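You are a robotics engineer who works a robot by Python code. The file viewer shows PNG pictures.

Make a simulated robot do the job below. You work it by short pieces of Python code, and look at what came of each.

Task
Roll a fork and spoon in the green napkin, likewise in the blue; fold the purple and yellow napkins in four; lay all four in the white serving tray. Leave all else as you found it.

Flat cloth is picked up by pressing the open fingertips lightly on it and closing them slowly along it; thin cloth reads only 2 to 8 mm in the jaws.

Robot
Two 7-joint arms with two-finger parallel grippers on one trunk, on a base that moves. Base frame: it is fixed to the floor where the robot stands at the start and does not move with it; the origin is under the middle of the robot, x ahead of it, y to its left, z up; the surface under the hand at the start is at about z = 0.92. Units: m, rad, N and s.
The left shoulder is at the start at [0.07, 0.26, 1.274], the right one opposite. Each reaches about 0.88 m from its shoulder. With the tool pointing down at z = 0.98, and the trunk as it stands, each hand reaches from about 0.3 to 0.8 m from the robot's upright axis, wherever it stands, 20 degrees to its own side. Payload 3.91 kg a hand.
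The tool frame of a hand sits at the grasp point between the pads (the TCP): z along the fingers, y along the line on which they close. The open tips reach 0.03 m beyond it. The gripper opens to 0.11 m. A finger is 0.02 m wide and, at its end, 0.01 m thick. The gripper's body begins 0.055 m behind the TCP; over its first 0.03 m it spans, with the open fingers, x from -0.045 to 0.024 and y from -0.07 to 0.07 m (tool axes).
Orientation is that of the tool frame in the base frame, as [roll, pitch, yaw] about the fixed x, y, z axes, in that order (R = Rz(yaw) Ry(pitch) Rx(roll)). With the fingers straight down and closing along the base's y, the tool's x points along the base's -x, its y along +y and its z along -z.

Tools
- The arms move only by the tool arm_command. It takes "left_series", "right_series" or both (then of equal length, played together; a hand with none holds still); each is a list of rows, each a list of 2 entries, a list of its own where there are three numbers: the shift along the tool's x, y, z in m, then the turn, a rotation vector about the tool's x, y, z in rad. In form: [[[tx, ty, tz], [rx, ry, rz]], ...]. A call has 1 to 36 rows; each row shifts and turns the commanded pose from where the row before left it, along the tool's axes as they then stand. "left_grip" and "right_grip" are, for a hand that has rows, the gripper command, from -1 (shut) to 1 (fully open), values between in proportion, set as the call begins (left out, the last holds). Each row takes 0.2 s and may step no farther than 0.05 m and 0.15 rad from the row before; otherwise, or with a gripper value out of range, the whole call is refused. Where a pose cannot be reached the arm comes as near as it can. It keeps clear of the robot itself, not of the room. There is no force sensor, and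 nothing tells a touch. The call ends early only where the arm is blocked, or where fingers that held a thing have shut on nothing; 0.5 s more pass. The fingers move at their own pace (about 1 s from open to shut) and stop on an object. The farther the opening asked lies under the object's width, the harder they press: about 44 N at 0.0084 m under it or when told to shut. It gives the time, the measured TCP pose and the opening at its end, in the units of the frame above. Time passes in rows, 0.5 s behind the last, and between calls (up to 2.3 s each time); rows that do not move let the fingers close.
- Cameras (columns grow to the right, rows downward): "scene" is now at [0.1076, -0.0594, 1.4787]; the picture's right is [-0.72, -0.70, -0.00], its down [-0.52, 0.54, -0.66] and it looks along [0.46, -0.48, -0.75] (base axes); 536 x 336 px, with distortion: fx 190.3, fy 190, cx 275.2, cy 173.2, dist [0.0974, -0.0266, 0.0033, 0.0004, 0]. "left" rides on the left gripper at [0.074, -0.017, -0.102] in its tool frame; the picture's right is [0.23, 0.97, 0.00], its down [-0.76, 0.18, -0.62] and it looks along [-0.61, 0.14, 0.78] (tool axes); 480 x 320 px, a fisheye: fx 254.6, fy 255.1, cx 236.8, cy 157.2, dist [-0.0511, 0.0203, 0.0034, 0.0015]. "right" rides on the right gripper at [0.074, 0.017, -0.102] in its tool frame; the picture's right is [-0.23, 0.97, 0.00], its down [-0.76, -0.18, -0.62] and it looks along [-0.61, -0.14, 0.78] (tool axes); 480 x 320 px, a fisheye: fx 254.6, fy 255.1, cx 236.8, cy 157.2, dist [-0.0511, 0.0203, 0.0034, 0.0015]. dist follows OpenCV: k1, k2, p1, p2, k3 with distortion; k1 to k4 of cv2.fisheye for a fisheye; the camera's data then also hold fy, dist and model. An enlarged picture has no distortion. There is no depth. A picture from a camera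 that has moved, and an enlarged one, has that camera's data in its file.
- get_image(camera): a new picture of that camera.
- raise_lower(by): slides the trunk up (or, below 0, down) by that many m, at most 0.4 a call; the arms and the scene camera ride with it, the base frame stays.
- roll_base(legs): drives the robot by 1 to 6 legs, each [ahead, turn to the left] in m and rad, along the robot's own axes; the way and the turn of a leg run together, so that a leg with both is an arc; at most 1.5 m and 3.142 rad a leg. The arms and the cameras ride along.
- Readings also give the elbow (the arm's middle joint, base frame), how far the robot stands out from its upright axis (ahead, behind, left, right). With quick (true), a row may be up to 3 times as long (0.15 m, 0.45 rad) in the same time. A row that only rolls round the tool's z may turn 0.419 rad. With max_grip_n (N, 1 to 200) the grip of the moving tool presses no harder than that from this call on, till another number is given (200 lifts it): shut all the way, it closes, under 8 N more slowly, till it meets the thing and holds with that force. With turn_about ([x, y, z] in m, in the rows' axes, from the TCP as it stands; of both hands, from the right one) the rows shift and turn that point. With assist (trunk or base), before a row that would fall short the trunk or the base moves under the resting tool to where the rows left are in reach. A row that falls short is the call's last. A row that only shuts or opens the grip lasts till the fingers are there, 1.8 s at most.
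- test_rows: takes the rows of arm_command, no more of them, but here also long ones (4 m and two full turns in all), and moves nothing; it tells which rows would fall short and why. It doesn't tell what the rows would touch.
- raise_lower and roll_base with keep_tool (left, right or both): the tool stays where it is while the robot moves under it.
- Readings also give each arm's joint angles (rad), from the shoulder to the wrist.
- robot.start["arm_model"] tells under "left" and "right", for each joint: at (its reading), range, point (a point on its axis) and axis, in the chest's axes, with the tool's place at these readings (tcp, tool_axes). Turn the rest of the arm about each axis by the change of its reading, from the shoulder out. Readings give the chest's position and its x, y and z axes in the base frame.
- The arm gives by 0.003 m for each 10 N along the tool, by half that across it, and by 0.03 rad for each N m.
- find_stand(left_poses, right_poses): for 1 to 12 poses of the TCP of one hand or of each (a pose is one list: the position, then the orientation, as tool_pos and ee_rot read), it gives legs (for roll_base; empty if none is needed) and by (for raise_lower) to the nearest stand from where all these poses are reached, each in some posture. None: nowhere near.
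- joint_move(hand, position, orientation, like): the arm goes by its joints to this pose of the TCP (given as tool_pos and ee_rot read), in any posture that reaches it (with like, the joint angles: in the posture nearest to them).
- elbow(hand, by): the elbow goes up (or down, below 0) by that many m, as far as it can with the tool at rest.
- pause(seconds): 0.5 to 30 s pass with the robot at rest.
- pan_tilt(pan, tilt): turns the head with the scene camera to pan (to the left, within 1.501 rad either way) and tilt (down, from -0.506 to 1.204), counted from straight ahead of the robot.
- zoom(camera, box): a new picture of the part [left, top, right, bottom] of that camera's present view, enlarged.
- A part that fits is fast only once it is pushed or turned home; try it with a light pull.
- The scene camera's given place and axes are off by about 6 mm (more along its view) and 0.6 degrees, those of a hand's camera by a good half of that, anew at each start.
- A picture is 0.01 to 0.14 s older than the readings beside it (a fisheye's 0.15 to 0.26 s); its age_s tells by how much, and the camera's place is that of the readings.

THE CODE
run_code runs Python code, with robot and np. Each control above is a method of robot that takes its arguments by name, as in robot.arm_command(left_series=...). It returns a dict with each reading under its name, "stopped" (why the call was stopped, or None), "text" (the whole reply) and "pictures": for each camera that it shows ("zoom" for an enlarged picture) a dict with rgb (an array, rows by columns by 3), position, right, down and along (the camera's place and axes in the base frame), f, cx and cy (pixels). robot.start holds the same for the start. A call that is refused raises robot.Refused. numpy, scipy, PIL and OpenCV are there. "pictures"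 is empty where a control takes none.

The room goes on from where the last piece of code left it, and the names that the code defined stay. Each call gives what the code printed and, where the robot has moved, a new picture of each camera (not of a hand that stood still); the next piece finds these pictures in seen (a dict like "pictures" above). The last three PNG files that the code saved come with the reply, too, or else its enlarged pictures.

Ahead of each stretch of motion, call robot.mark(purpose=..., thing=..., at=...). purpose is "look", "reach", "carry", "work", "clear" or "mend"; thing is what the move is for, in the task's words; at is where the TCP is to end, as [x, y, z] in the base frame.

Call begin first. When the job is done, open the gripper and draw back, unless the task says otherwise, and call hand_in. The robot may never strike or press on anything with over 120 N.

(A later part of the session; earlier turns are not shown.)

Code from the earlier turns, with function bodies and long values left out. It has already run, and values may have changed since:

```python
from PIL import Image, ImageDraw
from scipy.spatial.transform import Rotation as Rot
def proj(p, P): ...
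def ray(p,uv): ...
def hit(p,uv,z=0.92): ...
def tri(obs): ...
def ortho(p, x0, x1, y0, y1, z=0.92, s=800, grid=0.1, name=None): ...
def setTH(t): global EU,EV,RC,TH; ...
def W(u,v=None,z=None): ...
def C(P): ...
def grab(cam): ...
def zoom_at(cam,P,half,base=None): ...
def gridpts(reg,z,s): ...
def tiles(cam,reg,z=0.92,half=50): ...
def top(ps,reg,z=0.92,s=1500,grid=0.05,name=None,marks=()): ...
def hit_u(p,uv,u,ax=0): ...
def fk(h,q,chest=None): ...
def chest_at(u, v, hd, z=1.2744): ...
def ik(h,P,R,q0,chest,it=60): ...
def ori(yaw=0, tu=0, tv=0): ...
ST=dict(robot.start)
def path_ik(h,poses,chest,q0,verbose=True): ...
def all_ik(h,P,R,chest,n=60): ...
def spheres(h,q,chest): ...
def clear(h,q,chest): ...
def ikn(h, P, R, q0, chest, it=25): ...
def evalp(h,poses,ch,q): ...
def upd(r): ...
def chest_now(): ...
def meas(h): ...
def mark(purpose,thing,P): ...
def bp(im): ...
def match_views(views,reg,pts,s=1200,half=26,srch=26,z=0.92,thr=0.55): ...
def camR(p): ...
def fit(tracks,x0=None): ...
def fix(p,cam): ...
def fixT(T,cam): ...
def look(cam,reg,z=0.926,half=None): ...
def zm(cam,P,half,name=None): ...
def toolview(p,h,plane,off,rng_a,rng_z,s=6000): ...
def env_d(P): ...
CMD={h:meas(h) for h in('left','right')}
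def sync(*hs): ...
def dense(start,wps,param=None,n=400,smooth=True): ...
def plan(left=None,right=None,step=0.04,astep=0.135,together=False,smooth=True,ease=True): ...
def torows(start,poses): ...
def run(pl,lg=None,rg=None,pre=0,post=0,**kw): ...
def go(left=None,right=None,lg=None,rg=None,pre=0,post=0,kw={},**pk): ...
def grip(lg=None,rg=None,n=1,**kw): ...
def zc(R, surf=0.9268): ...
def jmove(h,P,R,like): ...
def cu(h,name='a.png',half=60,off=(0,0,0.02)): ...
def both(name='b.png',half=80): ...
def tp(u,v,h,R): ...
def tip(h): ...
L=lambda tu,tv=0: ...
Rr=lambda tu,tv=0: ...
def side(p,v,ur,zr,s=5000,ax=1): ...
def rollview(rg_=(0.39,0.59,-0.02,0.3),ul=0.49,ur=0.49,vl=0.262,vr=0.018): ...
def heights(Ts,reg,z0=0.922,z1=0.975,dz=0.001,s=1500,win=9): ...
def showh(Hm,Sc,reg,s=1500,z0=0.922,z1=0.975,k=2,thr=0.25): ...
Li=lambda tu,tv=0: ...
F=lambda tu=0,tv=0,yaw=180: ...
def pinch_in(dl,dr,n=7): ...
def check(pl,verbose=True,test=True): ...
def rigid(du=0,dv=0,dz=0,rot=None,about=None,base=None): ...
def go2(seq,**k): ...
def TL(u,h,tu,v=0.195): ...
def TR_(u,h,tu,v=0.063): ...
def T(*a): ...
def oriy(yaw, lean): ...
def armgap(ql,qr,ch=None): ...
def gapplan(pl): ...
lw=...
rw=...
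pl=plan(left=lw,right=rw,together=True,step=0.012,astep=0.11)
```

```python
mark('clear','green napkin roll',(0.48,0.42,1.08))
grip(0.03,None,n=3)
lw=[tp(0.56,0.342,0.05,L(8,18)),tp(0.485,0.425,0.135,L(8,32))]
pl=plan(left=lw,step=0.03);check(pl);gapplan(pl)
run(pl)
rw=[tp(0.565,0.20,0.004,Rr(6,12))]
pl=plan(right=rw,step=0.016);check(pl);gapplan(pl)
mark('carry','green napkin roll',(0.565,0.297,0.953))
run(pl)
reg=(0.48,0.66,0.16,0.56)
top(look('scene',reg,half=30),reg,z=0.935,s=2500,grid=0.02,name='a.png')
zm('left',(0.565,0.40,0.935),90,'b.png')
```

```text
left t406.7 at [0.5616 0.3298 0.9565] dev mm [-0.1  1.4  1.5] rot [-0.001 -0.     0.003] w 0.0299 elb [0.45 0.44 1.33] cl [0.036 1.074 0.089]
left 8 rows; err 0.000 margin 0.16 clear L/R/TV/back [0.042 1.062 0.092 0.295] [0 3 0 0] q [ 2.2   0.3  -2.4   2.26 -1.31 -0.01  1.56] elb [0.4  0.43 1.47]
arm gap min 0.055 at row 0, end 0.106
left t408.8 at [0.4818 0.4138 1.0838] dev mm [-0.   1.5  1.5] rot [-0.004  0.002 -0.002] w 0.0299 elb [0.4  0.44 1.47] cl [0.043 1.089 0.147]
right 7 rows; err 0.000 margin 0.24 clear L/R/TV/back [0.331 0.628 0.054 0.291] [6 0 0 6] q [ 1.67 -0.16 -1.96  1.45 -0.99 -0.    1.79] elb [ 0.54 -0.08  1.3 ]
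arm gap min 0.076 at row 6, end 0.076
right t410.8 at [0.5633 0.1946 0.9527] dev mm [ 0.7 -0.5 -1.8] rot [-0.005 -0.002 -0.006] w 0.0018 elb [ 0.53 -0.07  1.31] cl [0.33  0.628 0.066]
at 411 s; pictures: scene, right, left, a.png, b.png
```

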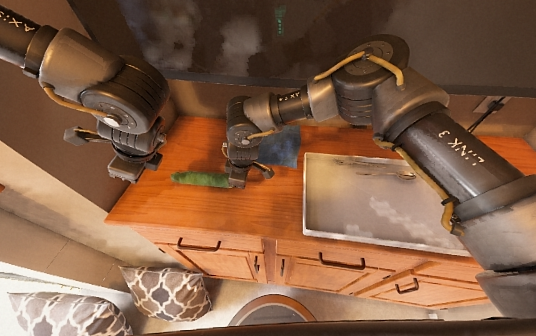

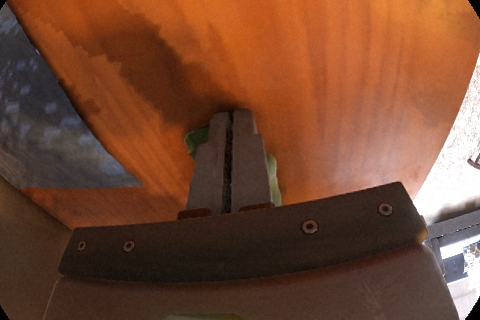

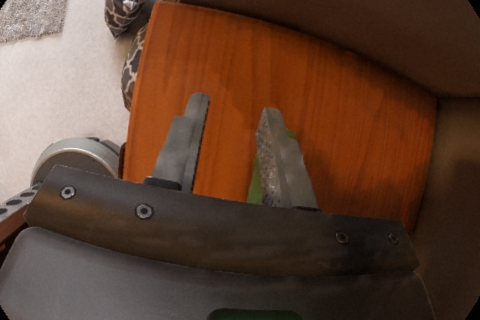

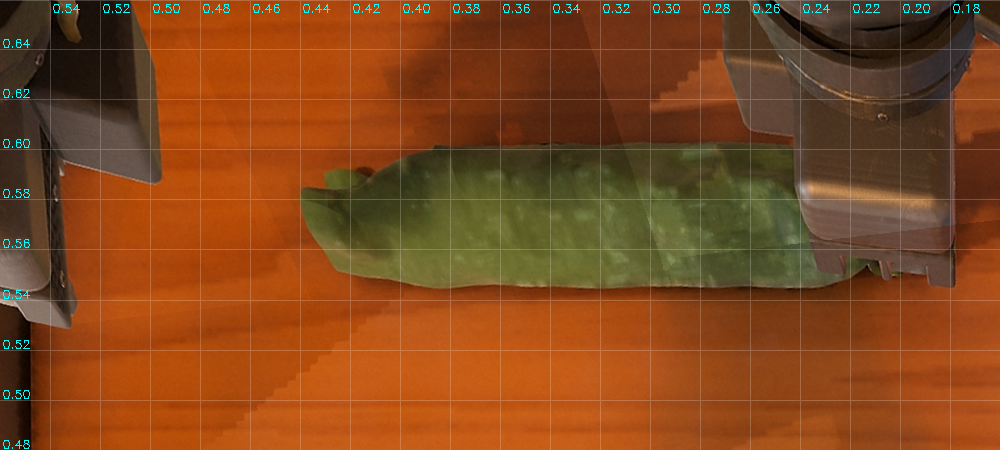

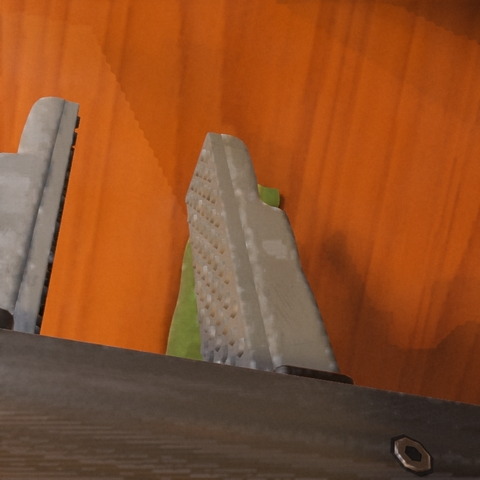

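```python
rw=[tp(0.566,0.295,0.0055,Rr(5,18))]
pl=plan(right=rw,step=0.016);check(pl);gapplan(pl)
run(pl)
mark('clear','green napkin roll',(0.56,0.2,1.03))
grip(None,0.03,n=3)
rw=[tp(0.564,0.275,0.03,Rr(5,18)),tp(0.555,0.19,0.07,ori(100,3,12))]
pl=plan(right=rw,step=0.03);check(pl)
run(pl)
reg=(0.48,0.66,0.20,0.57)
top(look('scene',reg,half=30),reg,z=0.935,s=2700,grid=0.02,name='a.png')
zm('right',(0.565,0.30,0.935),60,'b.png')
```

```text
right 7 rows; err 0.000 margin 0.07 clear L/R/TV/back [0.246 0.628 0.067 0.289] [6 6 0 6] q [ 1.59 -0.33 -1.9   1.11 -0.96  0.05  1.65] elb [ 0.51 -0.02  1.27]
arm gap min 0.028 at row 6, end 0.028
right t412.8 at [0.5649 0.2878 0.9536] dev mm [ 1.   0.2 -1.8] rot [-0.005  0.002  0.002] w 0.0018 elb [ 0.5  -0.01  1.28] cl [0.245 0.628 0.092]
right t414.0 at [0.5651 0.2869 0.9535] dev mm [ 1.2 -0.7 -1.9] rot [-0.005  0.002  0.002] w 0.0298 elb [ 0.5  -0.02  1.28] cl [0.246 0.628 0.091]
right 6 rows; err 0.000 margin 0.09 clear L/R/TV/back [0.253 0.628 0.064 0.289] [0 0 5 0] q [ 1.8  -0.11 -1.9   1.55 -1.03  0.13  1.68] elb [ 0.54 -0.1   1.35]
right t415.7 at [0.5547 0.185  1.0193] dev mm [ 0.9  0.  -1.3] rot [-0.005  0.001 -0.002] w 0.0298 elb [ 0.53 -0.1   1.35] cl [0.334 0.629 0.066]
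at 416 s; pictures: scene, right, a.png, b.png
```

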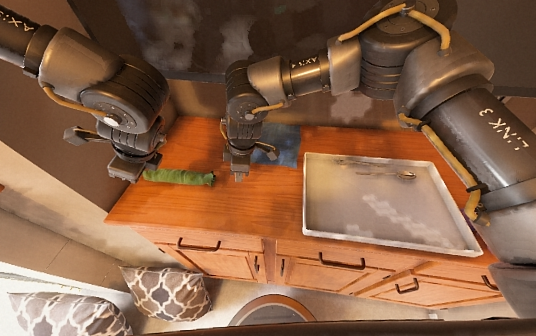

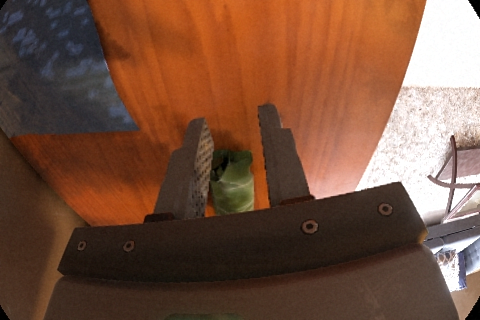

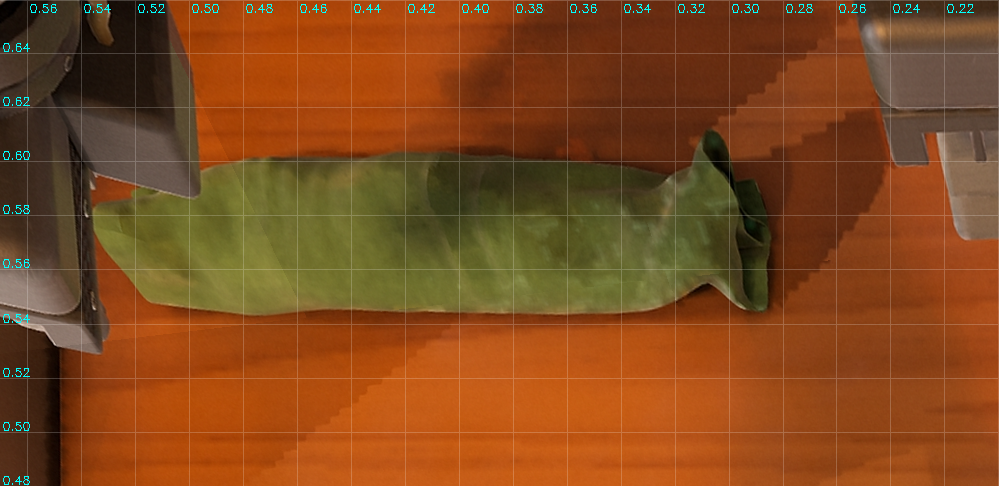

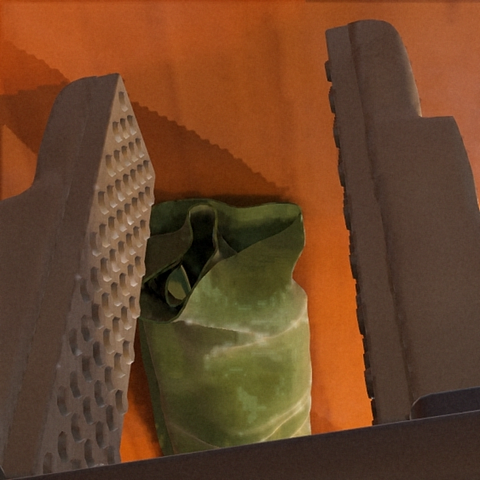

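```python
reg=(0.62,0.94,-0.02,0.30)
Rl=F(26,0)
print(zc(Rl),tp(0.69,0.132,0.0,Rl)[0])
lw=[tp(0.52,0.33,0.12,ori(245,10,20)),tp(0.62,0.19,0.08,ori(200,22,5)),tp(0.69,0.132,0.035,Rl),tp(0.69,0.132,0.002,Rl)]
rw=[tp(0.54,0.0,0.09,ori(140,0,5)),tp(0.55,-0.16,0.10,ori(205,2,12)),tp(0.60,-0.235,0.085,ori(255,5,32)),tp(0.665,-0.245,0.055,ori(270,8,40))]
pl=plan(left=lw,right=rw,astep=0.145);check(pl,test=False);gapplan(pl)
top(look('scene',reg,half=35),reg,z=0.927,s=2500,grid=0.02,name='a.png')
reg=(0.62,0.76,-0.42,-0.10)
top(look('scene',reg,half=28),reg,z=0.936,s=3200,grid=0.02,name='b.png')
```

```text
0.9523163974322817 [0.67947909 0.132      0.94877106]
left 23 rows; err 0.000 margin 0.17 clear L/R/TV/back [0.051 0.926 0.043 0.191] [ 0 20 19 21] q [ 1.68 -0.   -2.08  1.46 -0.96 -0.27 -0.26] elb [0.48 0.32 1.3 ]
right 23 rows; err 0.000 margin 0.27 clear L/R/TV/back [0.35  0.252 0.021 0.193] [ 0 20 22 22] q [ 1.66  1.16 -1.96  1.7  -0.68  0.43 -2.32] elb [ 0.41 -0.53  1.28]
arm gap min 0.068 at row 0, end 0.310
at 416 s; pictures: scene, a.png, b.png
```

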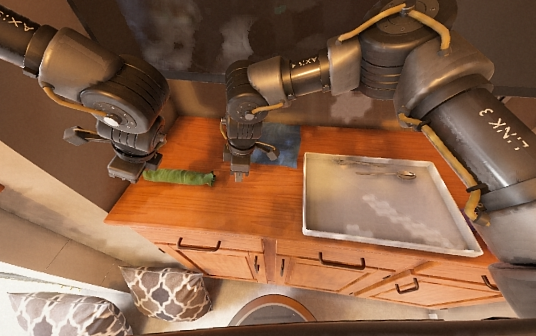

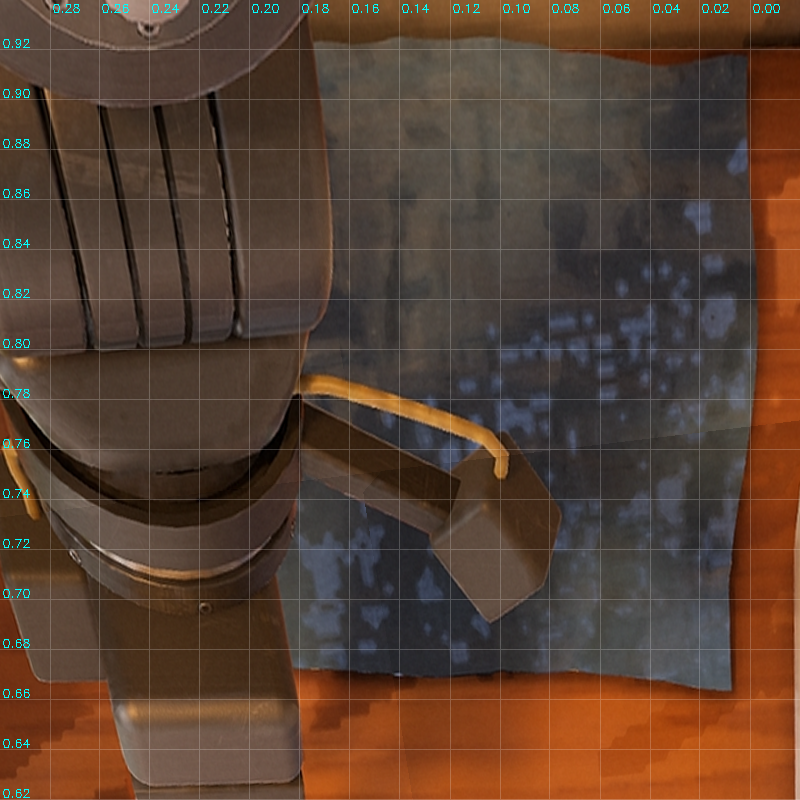

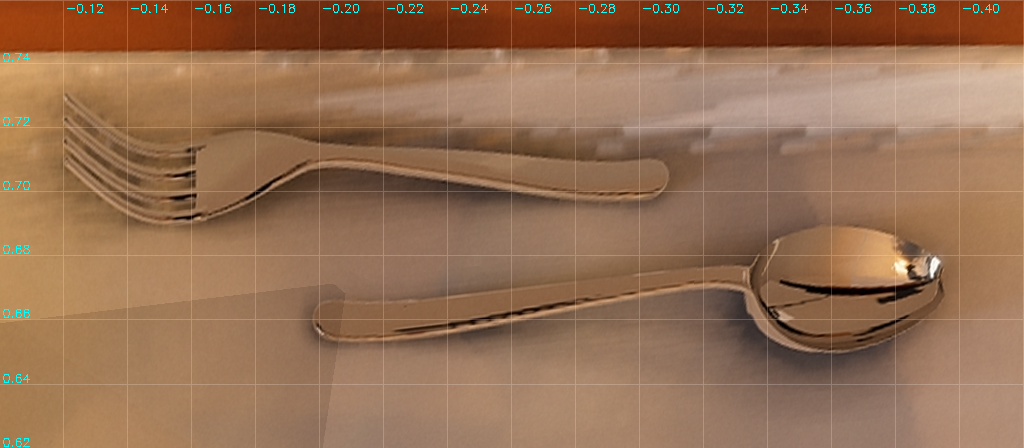

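```python
rw[-1]=tp(0.69,-0.24,0.045,ori(270,8,40))
pl=plan(left=lw,right=rw,astep=0.145);check(pl)
mark('reach','blue napkin',lw[-1][0])
run(pl,lg=0.11,rg=0.018)
Rl2=F(6,0)
lw=[tp(0.44,0.137,-0.001,Rl2)]
pl=plan(left=lw,step=0.03);check(pl)
print([round(float(P[2]-zc(R)),4) for P,R in pl['left']])
cu('right','a.png',90)
```

```text
left 23 rows; err 0.000 margin 0.17 clear L/R/TV/back [0.051 0.926 0.043 0.191] [ 0 20 19 21] q [ 1.68 -0.   -2.08  1.46 -0.96 -0.27 -0.26] elb [0.48 0.32 1.3 ]
right 23 rows; err 0.000 margin 0.27 clear L/R/TV/back [0.35  0.253 0.    0.168] [ 0 19 22 22] q [ 1.63  1.09 -1.96  1.59 -0.65  0.46 -2.34] elb [ 0.43 -0.51  1.27]
STOPPED stopped in row 23 (right hand): the arm was blocked; the commanded pose is now the measured one
time_s: 420.9
left_tool_pos: [0.6745, -0.1558, 0.9565]
left_ee_rot: [-3.136, -0.456, -0.422]
left_width: 0.1099
left_joint angles: [1.754, -0.038, -2.199, 1.484, -0.869, -0.213, -0.187]
left_elbow: [0.566, 0.086, 1.326]
right_tool_pos: [0.5116, -0.51, 0.9952]
right_ee_rot: [3.004, -0.684, 1.178]
right_width: 0.0178
right_joint angles: [1.768, 1.086, -2.159, 1.653, -0.559, 0.461, -2.253]
right_elbow: [0.186, -0.643, 1.298]
left joints allow a turn about the tool's z of: [2.967, -3.491]
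right joints allow a turn about the tool's z of: [5.411, -0.873]
trunk travel left (down, up): [-0.785, 0.155]
robot x, y, heading: [0.0773, -0.0108, -0.264]
stands out: [0.66, 0.28, 0.33, 0.66]
chest position: [0.0792, -0.0105, 1.2753]
chest axes: [[0.965, -0.2623, 0.0], [0.2623, 0.965, 0.0002], [-0.0001, -0.0001, 1.0]]
head pan, tilt: [-0.051, 0.901]
stopped in row 23 (right hand): the arm was blocked; the commanded pose is now the measured one
Traceback (most recent call last):
  File "code173", line 5, in <module>
    run(pl,lg=0.11,rg=0.018)
    ~~~^^^^^^^^^^^^^^^^^^^^^
  File "code17", line 71, in run
    print(r['text']);sync(*pl.keys());raise RuntimeError('stopped: '+str(r['stopped']))
                                      ^^^^^^^^^^^^^^^^^^^^^^^^^^^^^^^^^^^^^^^^^^^^^^^^^
RuntimeError: stopped: stopped in row 23 (right hand): the arm was blocked; the commanded pose is now the measured one
at 421 s; pictures: scene, right, left
```

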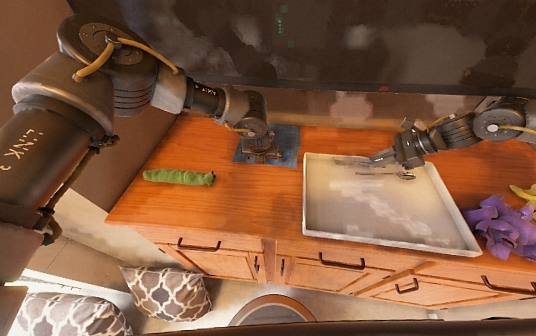

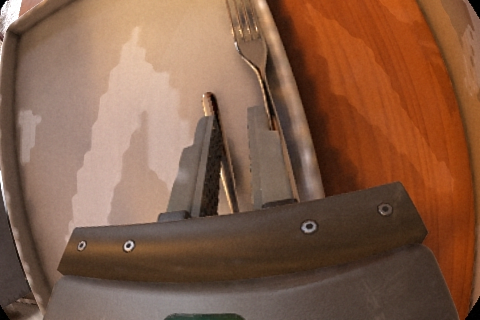

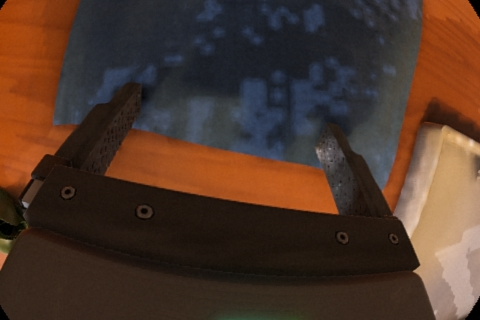

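```python
print('right',np.round(meas('right')[0],4),'goal',np.round(pl['right'][-1][0],4),np.round(pl['right'][-2][0],4),np.round(pl['right'][-3][0],4))
print('rot err',np.round(Rot.from_matrix(meas('right')[1]@pl['right'][-1][1].T).as_rotvec(),3))
print('left',np.round(meas('left')[0],4),'goal',np.round(pl['left'][-1][0],4))
ch=chest_now();q=np.array(ST['right_joint angles'])
S=spheres('right',q,ch);D=env_d(S[:,:3])-S[:,3:]
for i in np.argsort(D[:,2])[:4]: print(i,np.round(S[i],3),np.round(D[i],3))
b=grab('scene');Image.fromarray(b['rgb']).resize((1340,840),Image.LANCZOS).save('a.png')
r=robot.zoom(camera='scene',box=[400,50,536,170]);Image.fromarray(r['pictures']['zoom']['rgb']).save('b.png')
```

```text
right [ 0.6753 -0.2566  0.9952] goal [ 0.6869 -0.2554  0.9904] [ 0.6692 -0.2551  0.9991] [ 0.6338 -0.253   1.0164]
rot err [-0.012  0.023 -0.014]
left [0.6793 0.1332 0.9565] goal [0.6795 0.132  0.9508]
8 [ 0.617 -0.401  1.205  0.055] [0.903 0.414 0.01  0.25 ]
9 [ 0.652 -0.376  1.141  0.058] [0.875 0.436 0.024 0.212]
7 [ 0.571 -0.429  1.228  0.055] [0.931 0.386 0.054 0.296]
11 [ 0.678 -0.264  1.122  0.03 ] [0.791 0.576 0.066 0.214]
at 421 s; pictures: a.png, b.png
```

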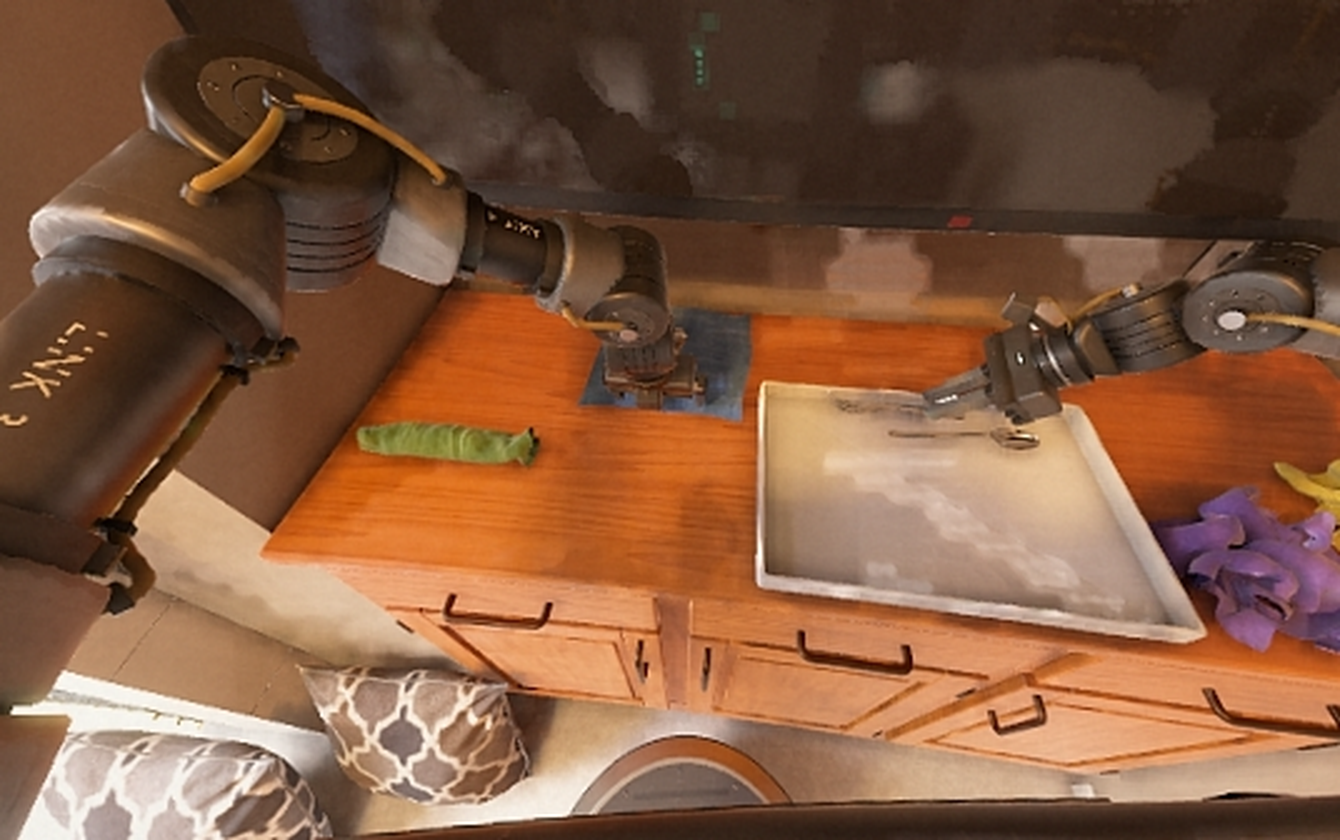

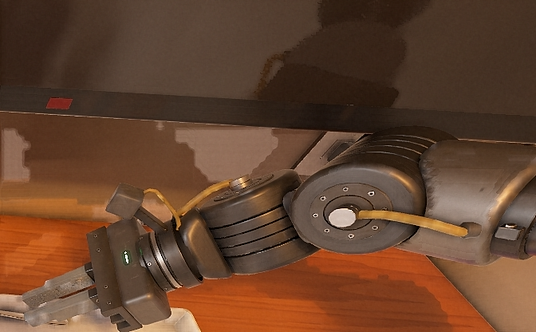

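```python
sync()
ch=chest_now();q0=np.array(ST['right_joint angles'])
def clr(h,P,R,q,ch):
    q,e,m,pts=ikn(h,P,R,q,ch,it=60);S=spheres(h,q,ch);D=env_d(S[:,:3])-S[:,3:]
    return q,e,m,D.min(0),(S[:,2]-S[:,3])[:-1].min(),pts
for tu,tv in[(8,40),(0,50),(6,50),(10,50),(5,56),(14,45),(12,55)]:
    out=[]
    for (u,h) in[(0.702,0.013),(0.69,0.035),(0.665,0.013)]:
        P,R=tp(u,-0.237,h,ori(270,tu,tv));q,e,m,D,zmin,pts=clr('right',P,R,q0,ch);out.append('TV %.3f m%.2f e%.3f'%(D[2],m,e))
    P,R=tp(0.49,0.12,0.012,ori(270,tu,tv));q,e,m,D,zmin,pts=clr('right',P,R,q0,ch)
    body=(P+R@np.array([-0.045,0,-0.055]))[2]-0.012-0.9272
    print(tu,tv,out,'| place m%.2f e%.3f'%(m,e),np.round(q,2),'body above tips %.3f'%body)
```

```text
8 40 ['TV 0.008 m0.60 e0.000', 'TV 0.003 m0.63 e0.000', 'TV 0.033 m0.62 e0.000'] | place m0.37 e0.000 [ 1.38  0.39 -1.79  2.14 -0.68 -0.58 -1.57] body above tips 0.031
0 50 ['TV 0.021 m0.60 e0.000', 'TV 0.004 m0.62 e0.000', 'TV 0.034 m0.61 e0.000'] | place m0.44 e0.000 [ 1.25  0.52 -1.74  2.08 -0.48 -0.35 -1.81] body above tips 0.016
6 50 ['TV 0.032 m0.60 e0.000', 'TV 0.020 m0.62 e0.000', 'TV 0.051 m0.60 e0.000'] | place m0.38 e0.000 [ 1.23  0.52 -1.74  2.13 -0.45 -0.5  -1.86] body above tips 0.016
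10 50 ['TV 0.042 m0.60 e0.000', 'TV 0.033 m0.61 e0.000', 'TV 0.064 m0.60 e0.000'] | place m0.35 e0.000 [ 1.2   0.52 -1.74  2.16 -0.42 -0.6  -1.91] body above tips 0.015
5 56 ['TV 0.050 m0.63 e0.000', 'TV 0.036 m0.63 e0.000', 'TV 0.066 m0.61 e0.000'] | place m0.40 e0.000 [ 1.15  0.57 -1.72  2.11 -0.32 -0.42 -2.  ] body above tips 0.007
14 45 ['TV 0.041 m0.59 e0.000', 'TV 0.035 m0.61 e0.000', 'TV 0.066 m0.59 e0.000'] | place m0.32 e0.000 [ 1.26  0.45 -1.76  2.19 -0.54 -0.73 -1.78] body above tips 0.022
12 55 ['TV 0.064 m0.61 e0.000', 'TV 0.054 m0.62 e0.000', 'TV 0.085 m0.60 e0.000'] | place m0.35 e0.000 [ 1.11  0.56 -1.73  2.16 -0.26 -0.6  -2.09] body above tips 0.007
at 421 s; pictures: none, as the robot has not moved
```

```python
for u,v,combos in[(0.665,-0.28,[(8,25),(6,30),(10,20),(16,10),(20,10)]),(0.703,-0.235,[(22,10),(26,10),(22,20),(28,15),(20,28)]),(0.60,-0.235,[(0,10),(2,10),(0,15)]),(0.58,-0.235,[(0,10)])]:
    for tu,tv in combos:
        P,R=tp(u,v,0.012,ori(270,tu,tv));q,e,m,D,zmin,pts=clr('right',P,R,q0,ch)
        print(u,tu,tv,'TV %.3f m%.2f e%.3f'%(D[2],m,e),np.round(q,2))
reg=(0.62,0.76,-0.34,-0.10)
top(look('right',reg,half=60),reg,z=0.936,s=4000,grid=0.02,name='b.png')
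print(C(fixT([grab('right')],'right')[0]['position']))
```

```text
0.665 8 25 TV 0.012 m0.59 e0.000 [ 1.6   1.11 -1.89  1.68 -0.88  0.21 -2.38]
0.665 6 30 TV 0.010 m0.58 e0.000 [ 1.58  1.12 -1.9   1.62 -0.84  0.33 -2.42]
0.665 10 20 TV 0.016 m0.55 e0.000 [ 1.62  1.1  -1.9   1.74 -0.91  0.1  -2.34]
0.665 16 10 TV 0.030 m0.49 e0.000 [ 1.65  1.06 -1.92  1.87 -0.98 -0.17 -2.22]
0.665 20 10 TV 0.044 m0.52 e0.000 [ 1.61  1.09 -1.89  1.92 -0.95 -0.26 -2.23]
0.703 22 10 TV 0.014 m0.55 e0.000 [ 1.61  0.95 -1.9   1.83 -0.92 -0.28 -2.18]
0.703 26 10 TV 0.027 m0.58 e0.000 [ 1.57  0.98 -1.87  1.88 -0.88 -0.38 -2.19]
0.703 22 20 TV 0.024 m0.69 e0.000 [ 1.53  1.05 -1.83  1.8  -0.77 -0.15 -2.31]
0.703 28 15 TV 0.041 m0.63 e0.000 [ 1.51  1.04 -1.82  1.89 -0.78 -0.36 -2.28]
0.703 20 28 TV 0.028 m0.63 e0.000 [ 1.49  1.09 -1.81  1.74 -0.67  0.01 -2.37]
0.6 0 10 TV 0.029 m0.40 e0.000 [ 1.75  0.93 -2.04  1.93 -1.07  0.06 -2.01]
0.6 2 10 TV 0.036 m0.40 e0.000 [ 1.74  0.94 -2.03  1.96 -1.06  0.02 -2.  ]
0.6 0 15 TV 0.032 m0.44 e0.000 [ 1.7   0.99 -1.99  1.91 -1.03  0.1  -2.08]
0.58 0 10 TV 0.047 m0.39 e0.000 [ 1.75  0.96 -2.04  2.01 -1.08  0.03 -1.97]
[ 0.67944636 -0.26377     1.12432058]
at 421 s; pictures: b.png
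```

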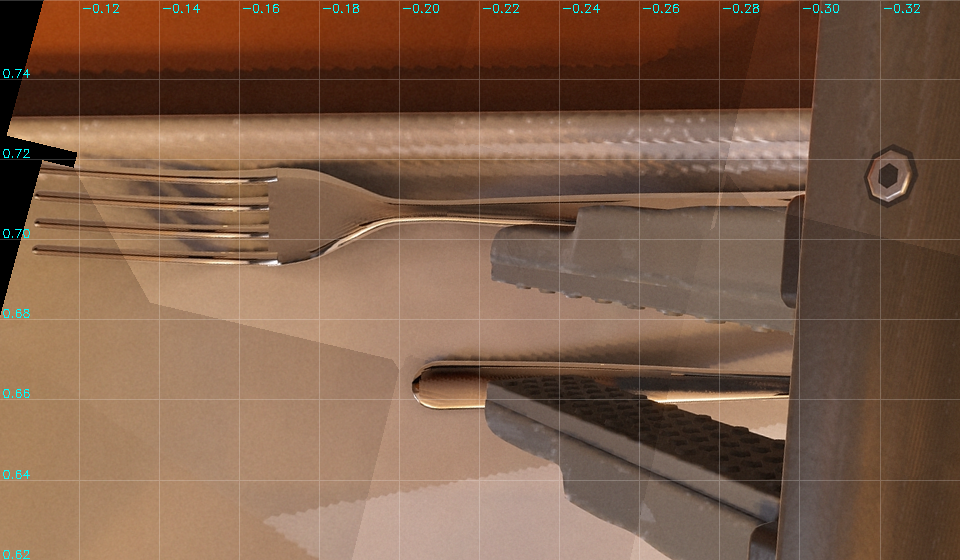

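```python
def nf(u,v,z,R,g):
    # pose with the lower finger's lowest point at (u,v,z)
    y=R[:,1]*(1 if R[2,1]<0 else -1)
    x=R[:,0]*(1 if R[2,0]<0 else -1)
    c=y*(g/2+0.005)-R[:,2]*0.005+np.array([0,0,-0.005])
    if abs(R[2,0])>0.05: c=c+x*0.008
    return (np.array([u,v,z])-c-0.024*R[:,2],R)
def check2(pl,tv=0.02):
    check(pl)
    ch=chest_now()
    for h,poses in pl.items():
        q=np.array(ST[h+'_joint angles']);c0=clear(h,q,ch)[2]
        for P,R in poses:
            q=ikn(h,P,R,q,ch,it=7)[0];c=clear(h,q,ch)
            if c[2]<min(tv,c0-0.001) or min(c[0],c[1])<0.008: raise RuntimeError('too close %s %s'%(h,np.round(c,3)))
Rd=ori(270,37,4)
for u,v in[(0.6645,-0.262),(0.7065,-0.235),(0.585,-0.235),(0.535,-0.262)]:
    P,R=nf(u,v,0.939,Rd,0.05);q,e,m,D,zmin,pts=clr('right',P,R,q0,ch)
    print(np.round(P,3),'TV %.3f m%.2f e%.3f'%(D[2],m,e),np.round(q,2))
print(np.round(Rd,2))
```

```text
[ 0.677 -0.256  0.978] TV 0.067 m0.46 e0.000 [ 1.56  1.04 -1.86  2.06 -0.91 -0.68 -2.15]
[ 0.719 -0.229  0.978] TV 0.029 m0.58 e0.000 [ 1.57  0.92 -1.87  1.9  -0.89 -0.63 -2.16]
[ 0.597 -0.229  0.978] TV 0.126 m0.17 e0.000 [ 1.67  0.95 -2.06  2.34 -1.06 -0.87 -1.74]
[ 0.547 -0.256  0.978] TV 0.153 m0.01 e0.000 [ 1.7   1.04 -2.15  2.5  -1.08 -0.97 -1.69]
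[[-0.02  0.8   0.6 ]
 [ 1.   -0.02  0.07]
 [ 0.07  0.6  -0.8 ]]
at 421 s; pictures: none, as the robot has not moved
```

```python
sync()
Rl=F(26,0)
p1=plan(left=[tp(0.69,0.132,0.002,Rl)],step=0.003,ease=False)['left']
old=CMD['left'];CMD['left']=p1[-1]
p2=plan(left=[tp(0.44,0.137,-0.001,F(6,0))],step=0.028)['left'];CMD['left']=old
p2=[(np.array([P[0],P[1],zc(R)-0.0019]),R) for P,R in p2]
lrows=p1+p2
Rd=ori(270,32,4)
rw=[(np.array([0.665,-0.257,1.0]),ori(270,16,28)),nf(0.6645,-0.262,0.951,Rd,0.05)]
pr=plan(right=rw,astep=0.085)['right']
pr=pr+[pr[-1]]*(len(lrows)-len(pr))
pl={'left':lrows,'right':pr};check2(pl)
mark('carry','blue napkin',lrows[-1][0])
run(pl,rg=0.05)
cu('right','a.png',90)
reg=(0.39,0.70,-0.02,0.30)
top(look('scene',reg,half=35),reg,z=0.927,s=2500,grid=0.02,name='b.png')
```

```text
left 12 rows; err 0.000 margin 0.34 clear L/R/TV/back [0.136 0.926 0.046 0.191] [6 1 1 1] q [ 1.76  0.01 -2.07  2.18 -1.09 -0.21  0.37] elb [0.48 0.33 1.33]
right 12 rows; err 0.000 margin 0.45 clear L/R/TV/back [0.716 0.268 0.014 0.184] [9 2 0 0] q [ 1.68  1.   -1.95  2.02 -0.96 -0.54 -2.09] elb [ 0.46 -0.49  1.29]
left t423.8 at [0.4383 0.1381 0.9522] dev mm [0.8 1.1 2.5] rot [-0.    -0.    -0.005] w 0.1098 elb [0.48 0.32 1.34] cl [0.153 0.932 0.122]
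right t423.8 at [ 0.6806 -0.2557  0.989 ] dev mm [0.9 0.2 0.5] rot [ 0.006 -0.001  0.006] w 0.0498 elb [ 0.46 -0.48  1.32] cl [0.717 0.311 0.052]
at 424 s; pictures: scene, right, left, a.png, b.png
```

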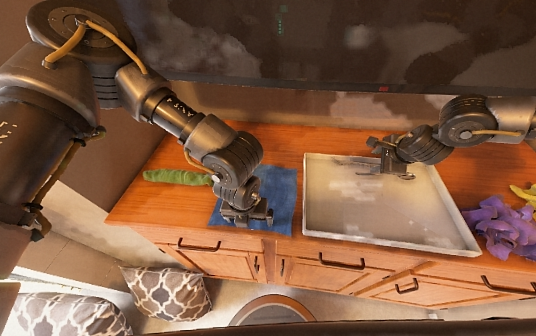

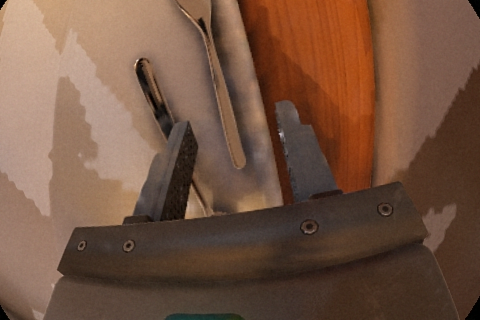

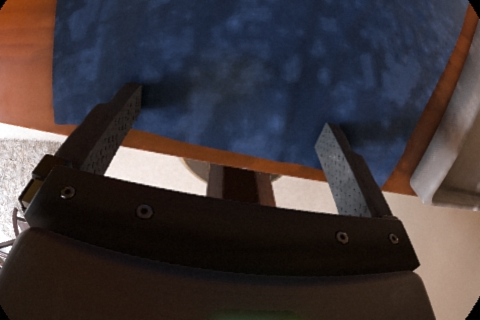

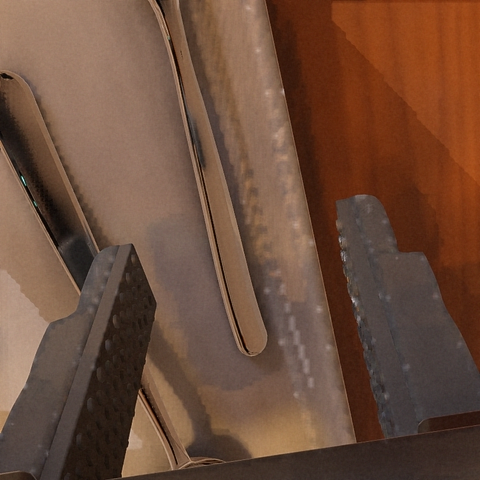

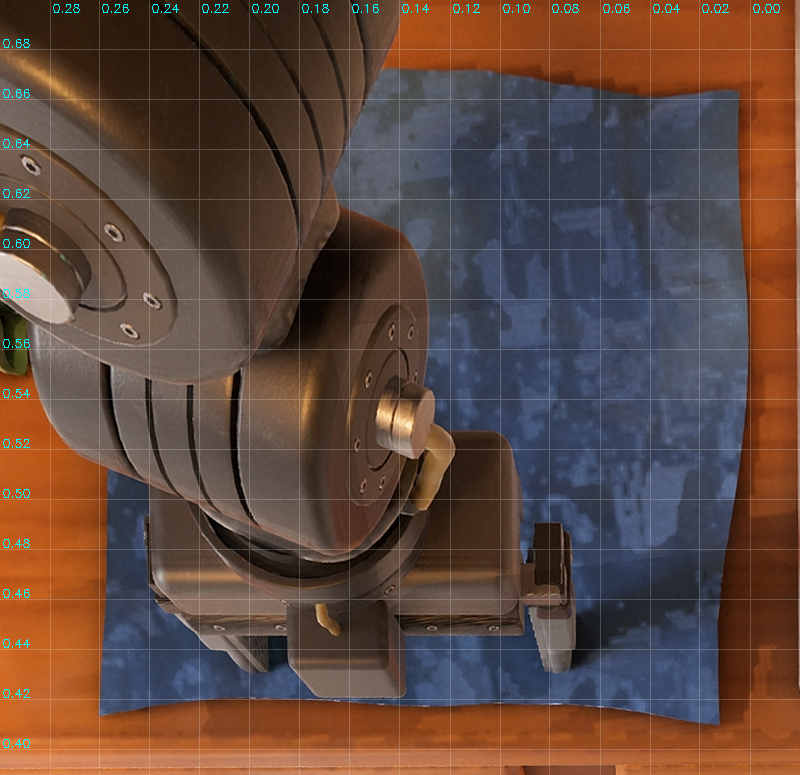

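```python
mark('reach','spoon',nf(0.6645,-0.262,0.937,Rd,0.05)[0])
lw=[tp(0.44,0.145,0.04,F(5,0)),tp(0.45,0.33,0.09,F(0,15))]
pl=plan(left=lw,right=[nf(0.6645,-0.262,0.937,Rd,0.05)],step=0.035);check2(pl)
run(pl,lg=0.03)
cu('right','a.png',90)
```

```text
left 8 rows; err 0.000 margin 0.23 clear L/R/TV/back [0.038 0.933 0.125 0.367] [7 0 0 0] q [ 2.09  0.33 -2.25  2.28 -1.16  0.1   0.06] elb [0.41 0.44 1.44]
right 8 rows; err 0.000 margin 0.46 clear L/R/TV/back [0.716 0.304 0.051 0.21 ] [0 7 7 7] q [ 1.65  0.99 -1.96  2.   -0.92 -0.56 -2.12] elb [ 0.46 -0.49  1.28]
left t426.1 at [0.4495 0.3251 1.0407] dev mm [-0.5  1.3  0.3] rot [-0.003  0.004 -0.003] w 0.0492 elb [0.41 0.45 1.43] cl [0.03  1.072 0.143]
right t426.1 at [ 0.6801 -0.255   0.9775] dev mm [0.4 0.8 3. ] rot [ 0.006 -0.002 -0.003] w 0.0494 elb [ 0.47 -0.48  1.31] cl [0.716 0.315 0.052]
at 426 s; pictures: scene, right, left, a.png
```

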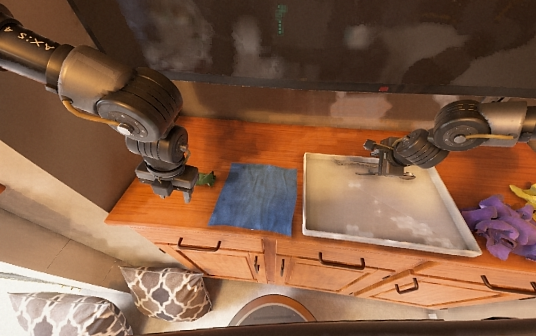

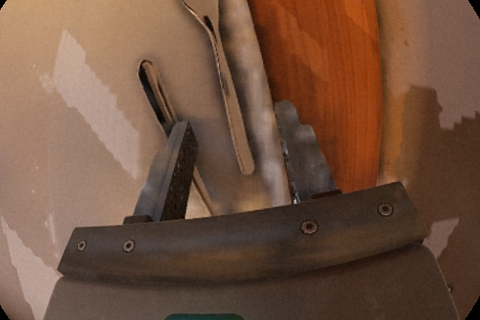

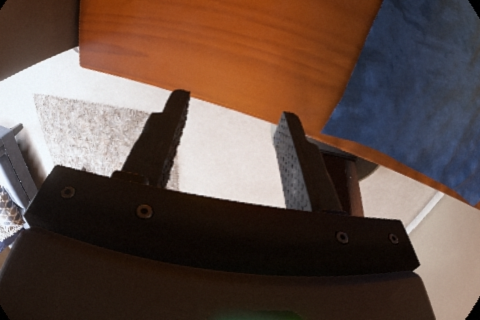

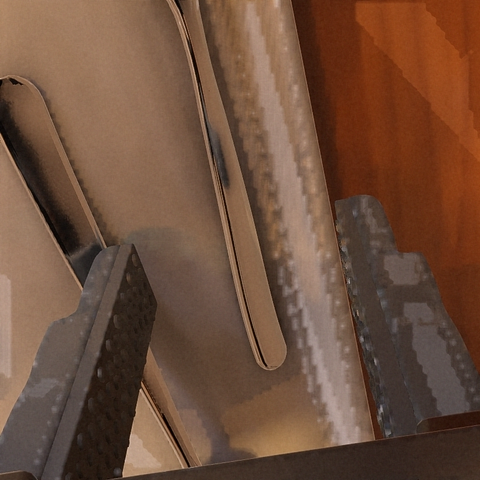

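```python
mark('carry','spoon',nf(0.54,-0.262,0.9383,ori(270,22,4),0.05)[0])
rows=[nf(0.6645-d,-0.262,0.9383,Rd,0.05) for d in(0,0.008,0.022,0.036,0.044)]
run({'right':rows})
cu('right','a.png',90)
reg=(0.40,0.78,-0.50,0.0)
top(look('scene',reg,half=40),reg,z=0.926,s=2000,grid=0.05,name='b.png')
```

```text
right t427.7 at [ 0.6367 -0.2544  0.9779] dev mm [0.9 1.4 2.1] rot [ 0.006 -0.004 -0.001] w 0.0493 elb [ 0.45 -0.49  1.3 ] cl [0.715 0.299 0.088]
at 428 s; pictures: scene, right, left, a.png, b.png
```

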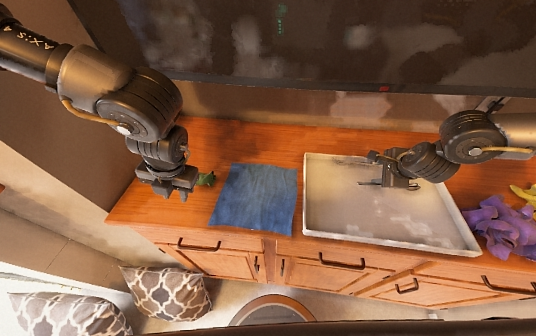

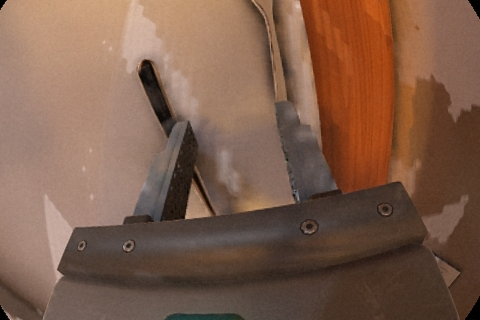

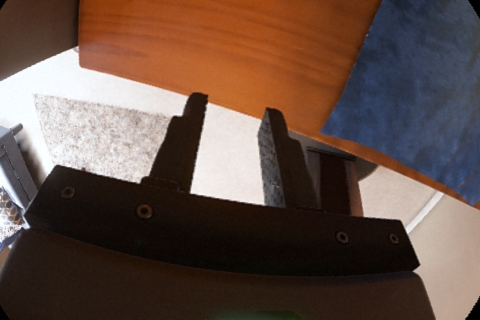

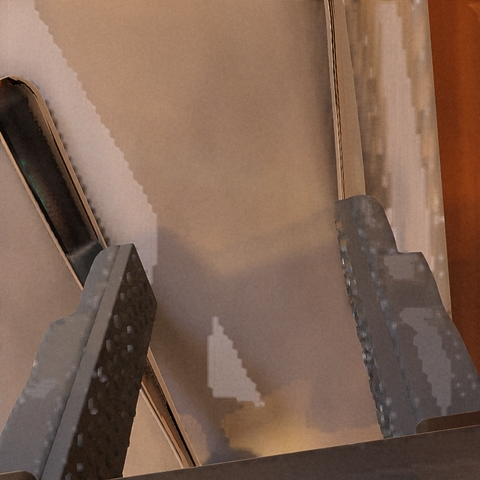

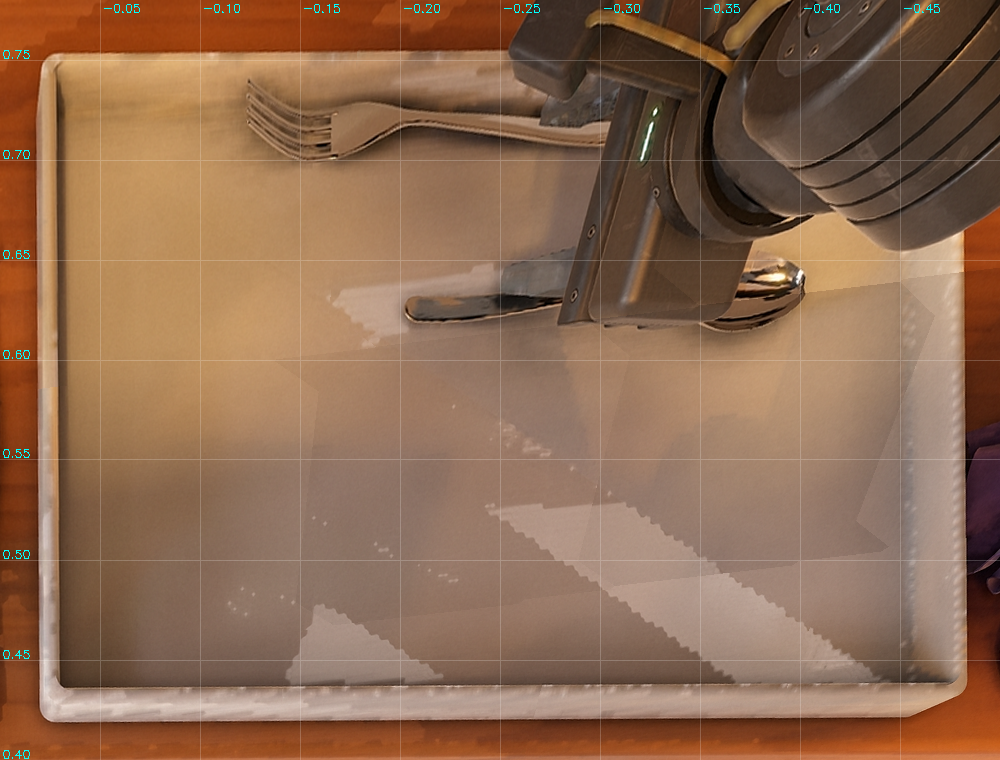

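```python
Re=ori(270,22,4)
rows=[nf(0.6205-0.0755*f,-0.262,0.9385,ori(270,32-10*f,4),0.05) for f in(0.15,0.45,0.75,1.0)]
old=CMD['right'];CMD['right']=rows[-1]
Rd=ori(270,38,4)
p2=plan(right=[nf(0.55,-0.26,0.962,ori(270,24,4),0.05),nf(0.68,-0.235,0.965,Rd,0.05),nf(0.7055,-0.232,0.953,Rd,0.05)],step=0.035)['right']
CMD['right']=old
pl={'right':rows+p2};check2(pl)
run({'right':rows})
mark('reach','fork',p2[-1][0])
run({'right':p2})
run({'right':[nf(0.7055,-0.232,z,Rd,0.05) for z in(0.946,0.9415,0.9388)]})
cu('right','a.png',90)
```

```text
right 11 rows; err 0.000 margin 0.16 clear L/R/TV/back [0.686 0.294 0.032 0.181] [10  4 10 10] q [ 1.66  0.9  -1.95  1.94 -0.88 -0.63 -2.11] elb [ 0.48 -0.46  1.29]
right t429.0 at [ 0.5666 -0.2549  0.9747] dev mm [1.  0.8 1.9] rot [-0.002 -0.006  0.002] w 0.0493 elb [ 0.45 -0.49  1.31] cl [0.715 0.297 0.121]
right t430.9 at [ 0.7175 -0.2254  0.9918] dev mm [ 0.2  0.5 -0.1] rot [ 0.001 -0.002  0.002] w 0.0498 elb [ 0.49 -0.45  1.3 ] cl [0.685 0.337 0.033]
right t431.8 at [ 0.7176 -0.2253  0.9803] dev mm [0.3 0.6 2.6] rot [ 0.001 -0.006  0.   ] w 0.0493 elb [ 0.49 -0.45  1.29] cl [0.685 0.337 0.034]
at 432 s; pictures: scene, right, a.png
```

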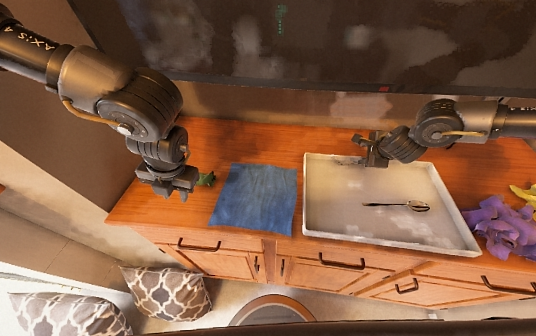

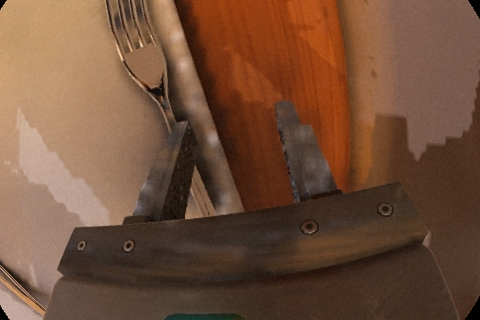

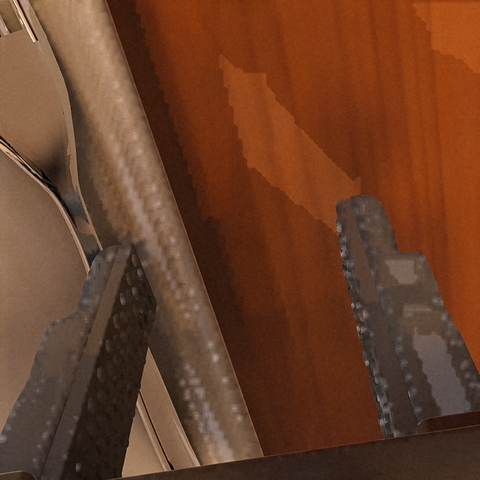

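```python
seq=[(0.7055,38),(0.697,38),(0.68,38),(0.658,38),(0.632,34),(0.606,29),(0.588,25)]
rows=[nf(u,-0.232,0.9397,ori(270,t,4),0.05) for u,t in seq]
check2({'right':rows})
mark('carry','fork',rows[-1][0])
run({'right':rows})
Rg=oriy(270,0)
rw=[nf(0.588,-0.234,0.958,ori(270,22,4),0.05),tp(0.588,-0.237,0.04,ori(270,0,0))]
pl=plan(right=rw,step=0.02);check2(pl)
mark('reach','fork',tp(0.588,-0.237,0.005,Rg)[0])
run({'right':pl['right'][:1]})
run({'right':pl['right'][1:]},rg=0.019)
reg=(0.50,0.63,-0.41,-0.10)
Image.fromarray(np.vstack([top(look('scene',reg,half=28),reg,z=0.936,s=3200,grid=0.02),top(look('right',reg,half=60),reg,z=0.936,s=3200,grid=0.02)])).save('b.png')
print(C(fixT([grab('right')],'right')[0]['position']))
```

```text
right 7 rows; err 0.000 margin 0.30 clear L/R/TV/back [0.686 0.32  0.033 0.181] [0 3 0 0] q [ 1.71  0.93 -2.01  2.21 -1.1  -0.54 -1.79] elb [ 0.48 -0.47  1.3 ]
right t433.6 at [ 0.6077 -0.2244  0.977 ] dev mm [0.7 1.3 1.9] rot [ 0.002 -0.005 -0.004] w 0.0493 elb [ 0.48 -0.46  1.31] cl [0.684 0.33  0.092]
right 5 rows; err 0.000 margin 0.28 clear L/R/TV/back [0.687 0.328 0.041 0.257] [0 0 4 3] q [ 1.88  0.81 -2.13  2.01 -1.18  0.05 -1.84] elb [ 0.49 -0.43  1.34]
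right t434.3 at [ 0.6078 -0.2254  0.9846] dev mm [-0.5  1.   0.1] rot [ 0.    -0.002 -0.003] w 0.0498 elb [ 0.48 -0.46  1.32] cl [0.686 0.329 0.09 ]
right t435.6 at [ 0.5877 -0.2364  0.9914] dev mm [-0.3  0.6  0.2] rot [ 0.002 -0.002 -0.003] w 0.0187 elb [ 0.49 -0.43  1.34] cl [0.69  0.355 0.042]
[ 0.60597271 -0.16127972  1.09451687]
at 436 s; pictures: scene, right, b.png
```

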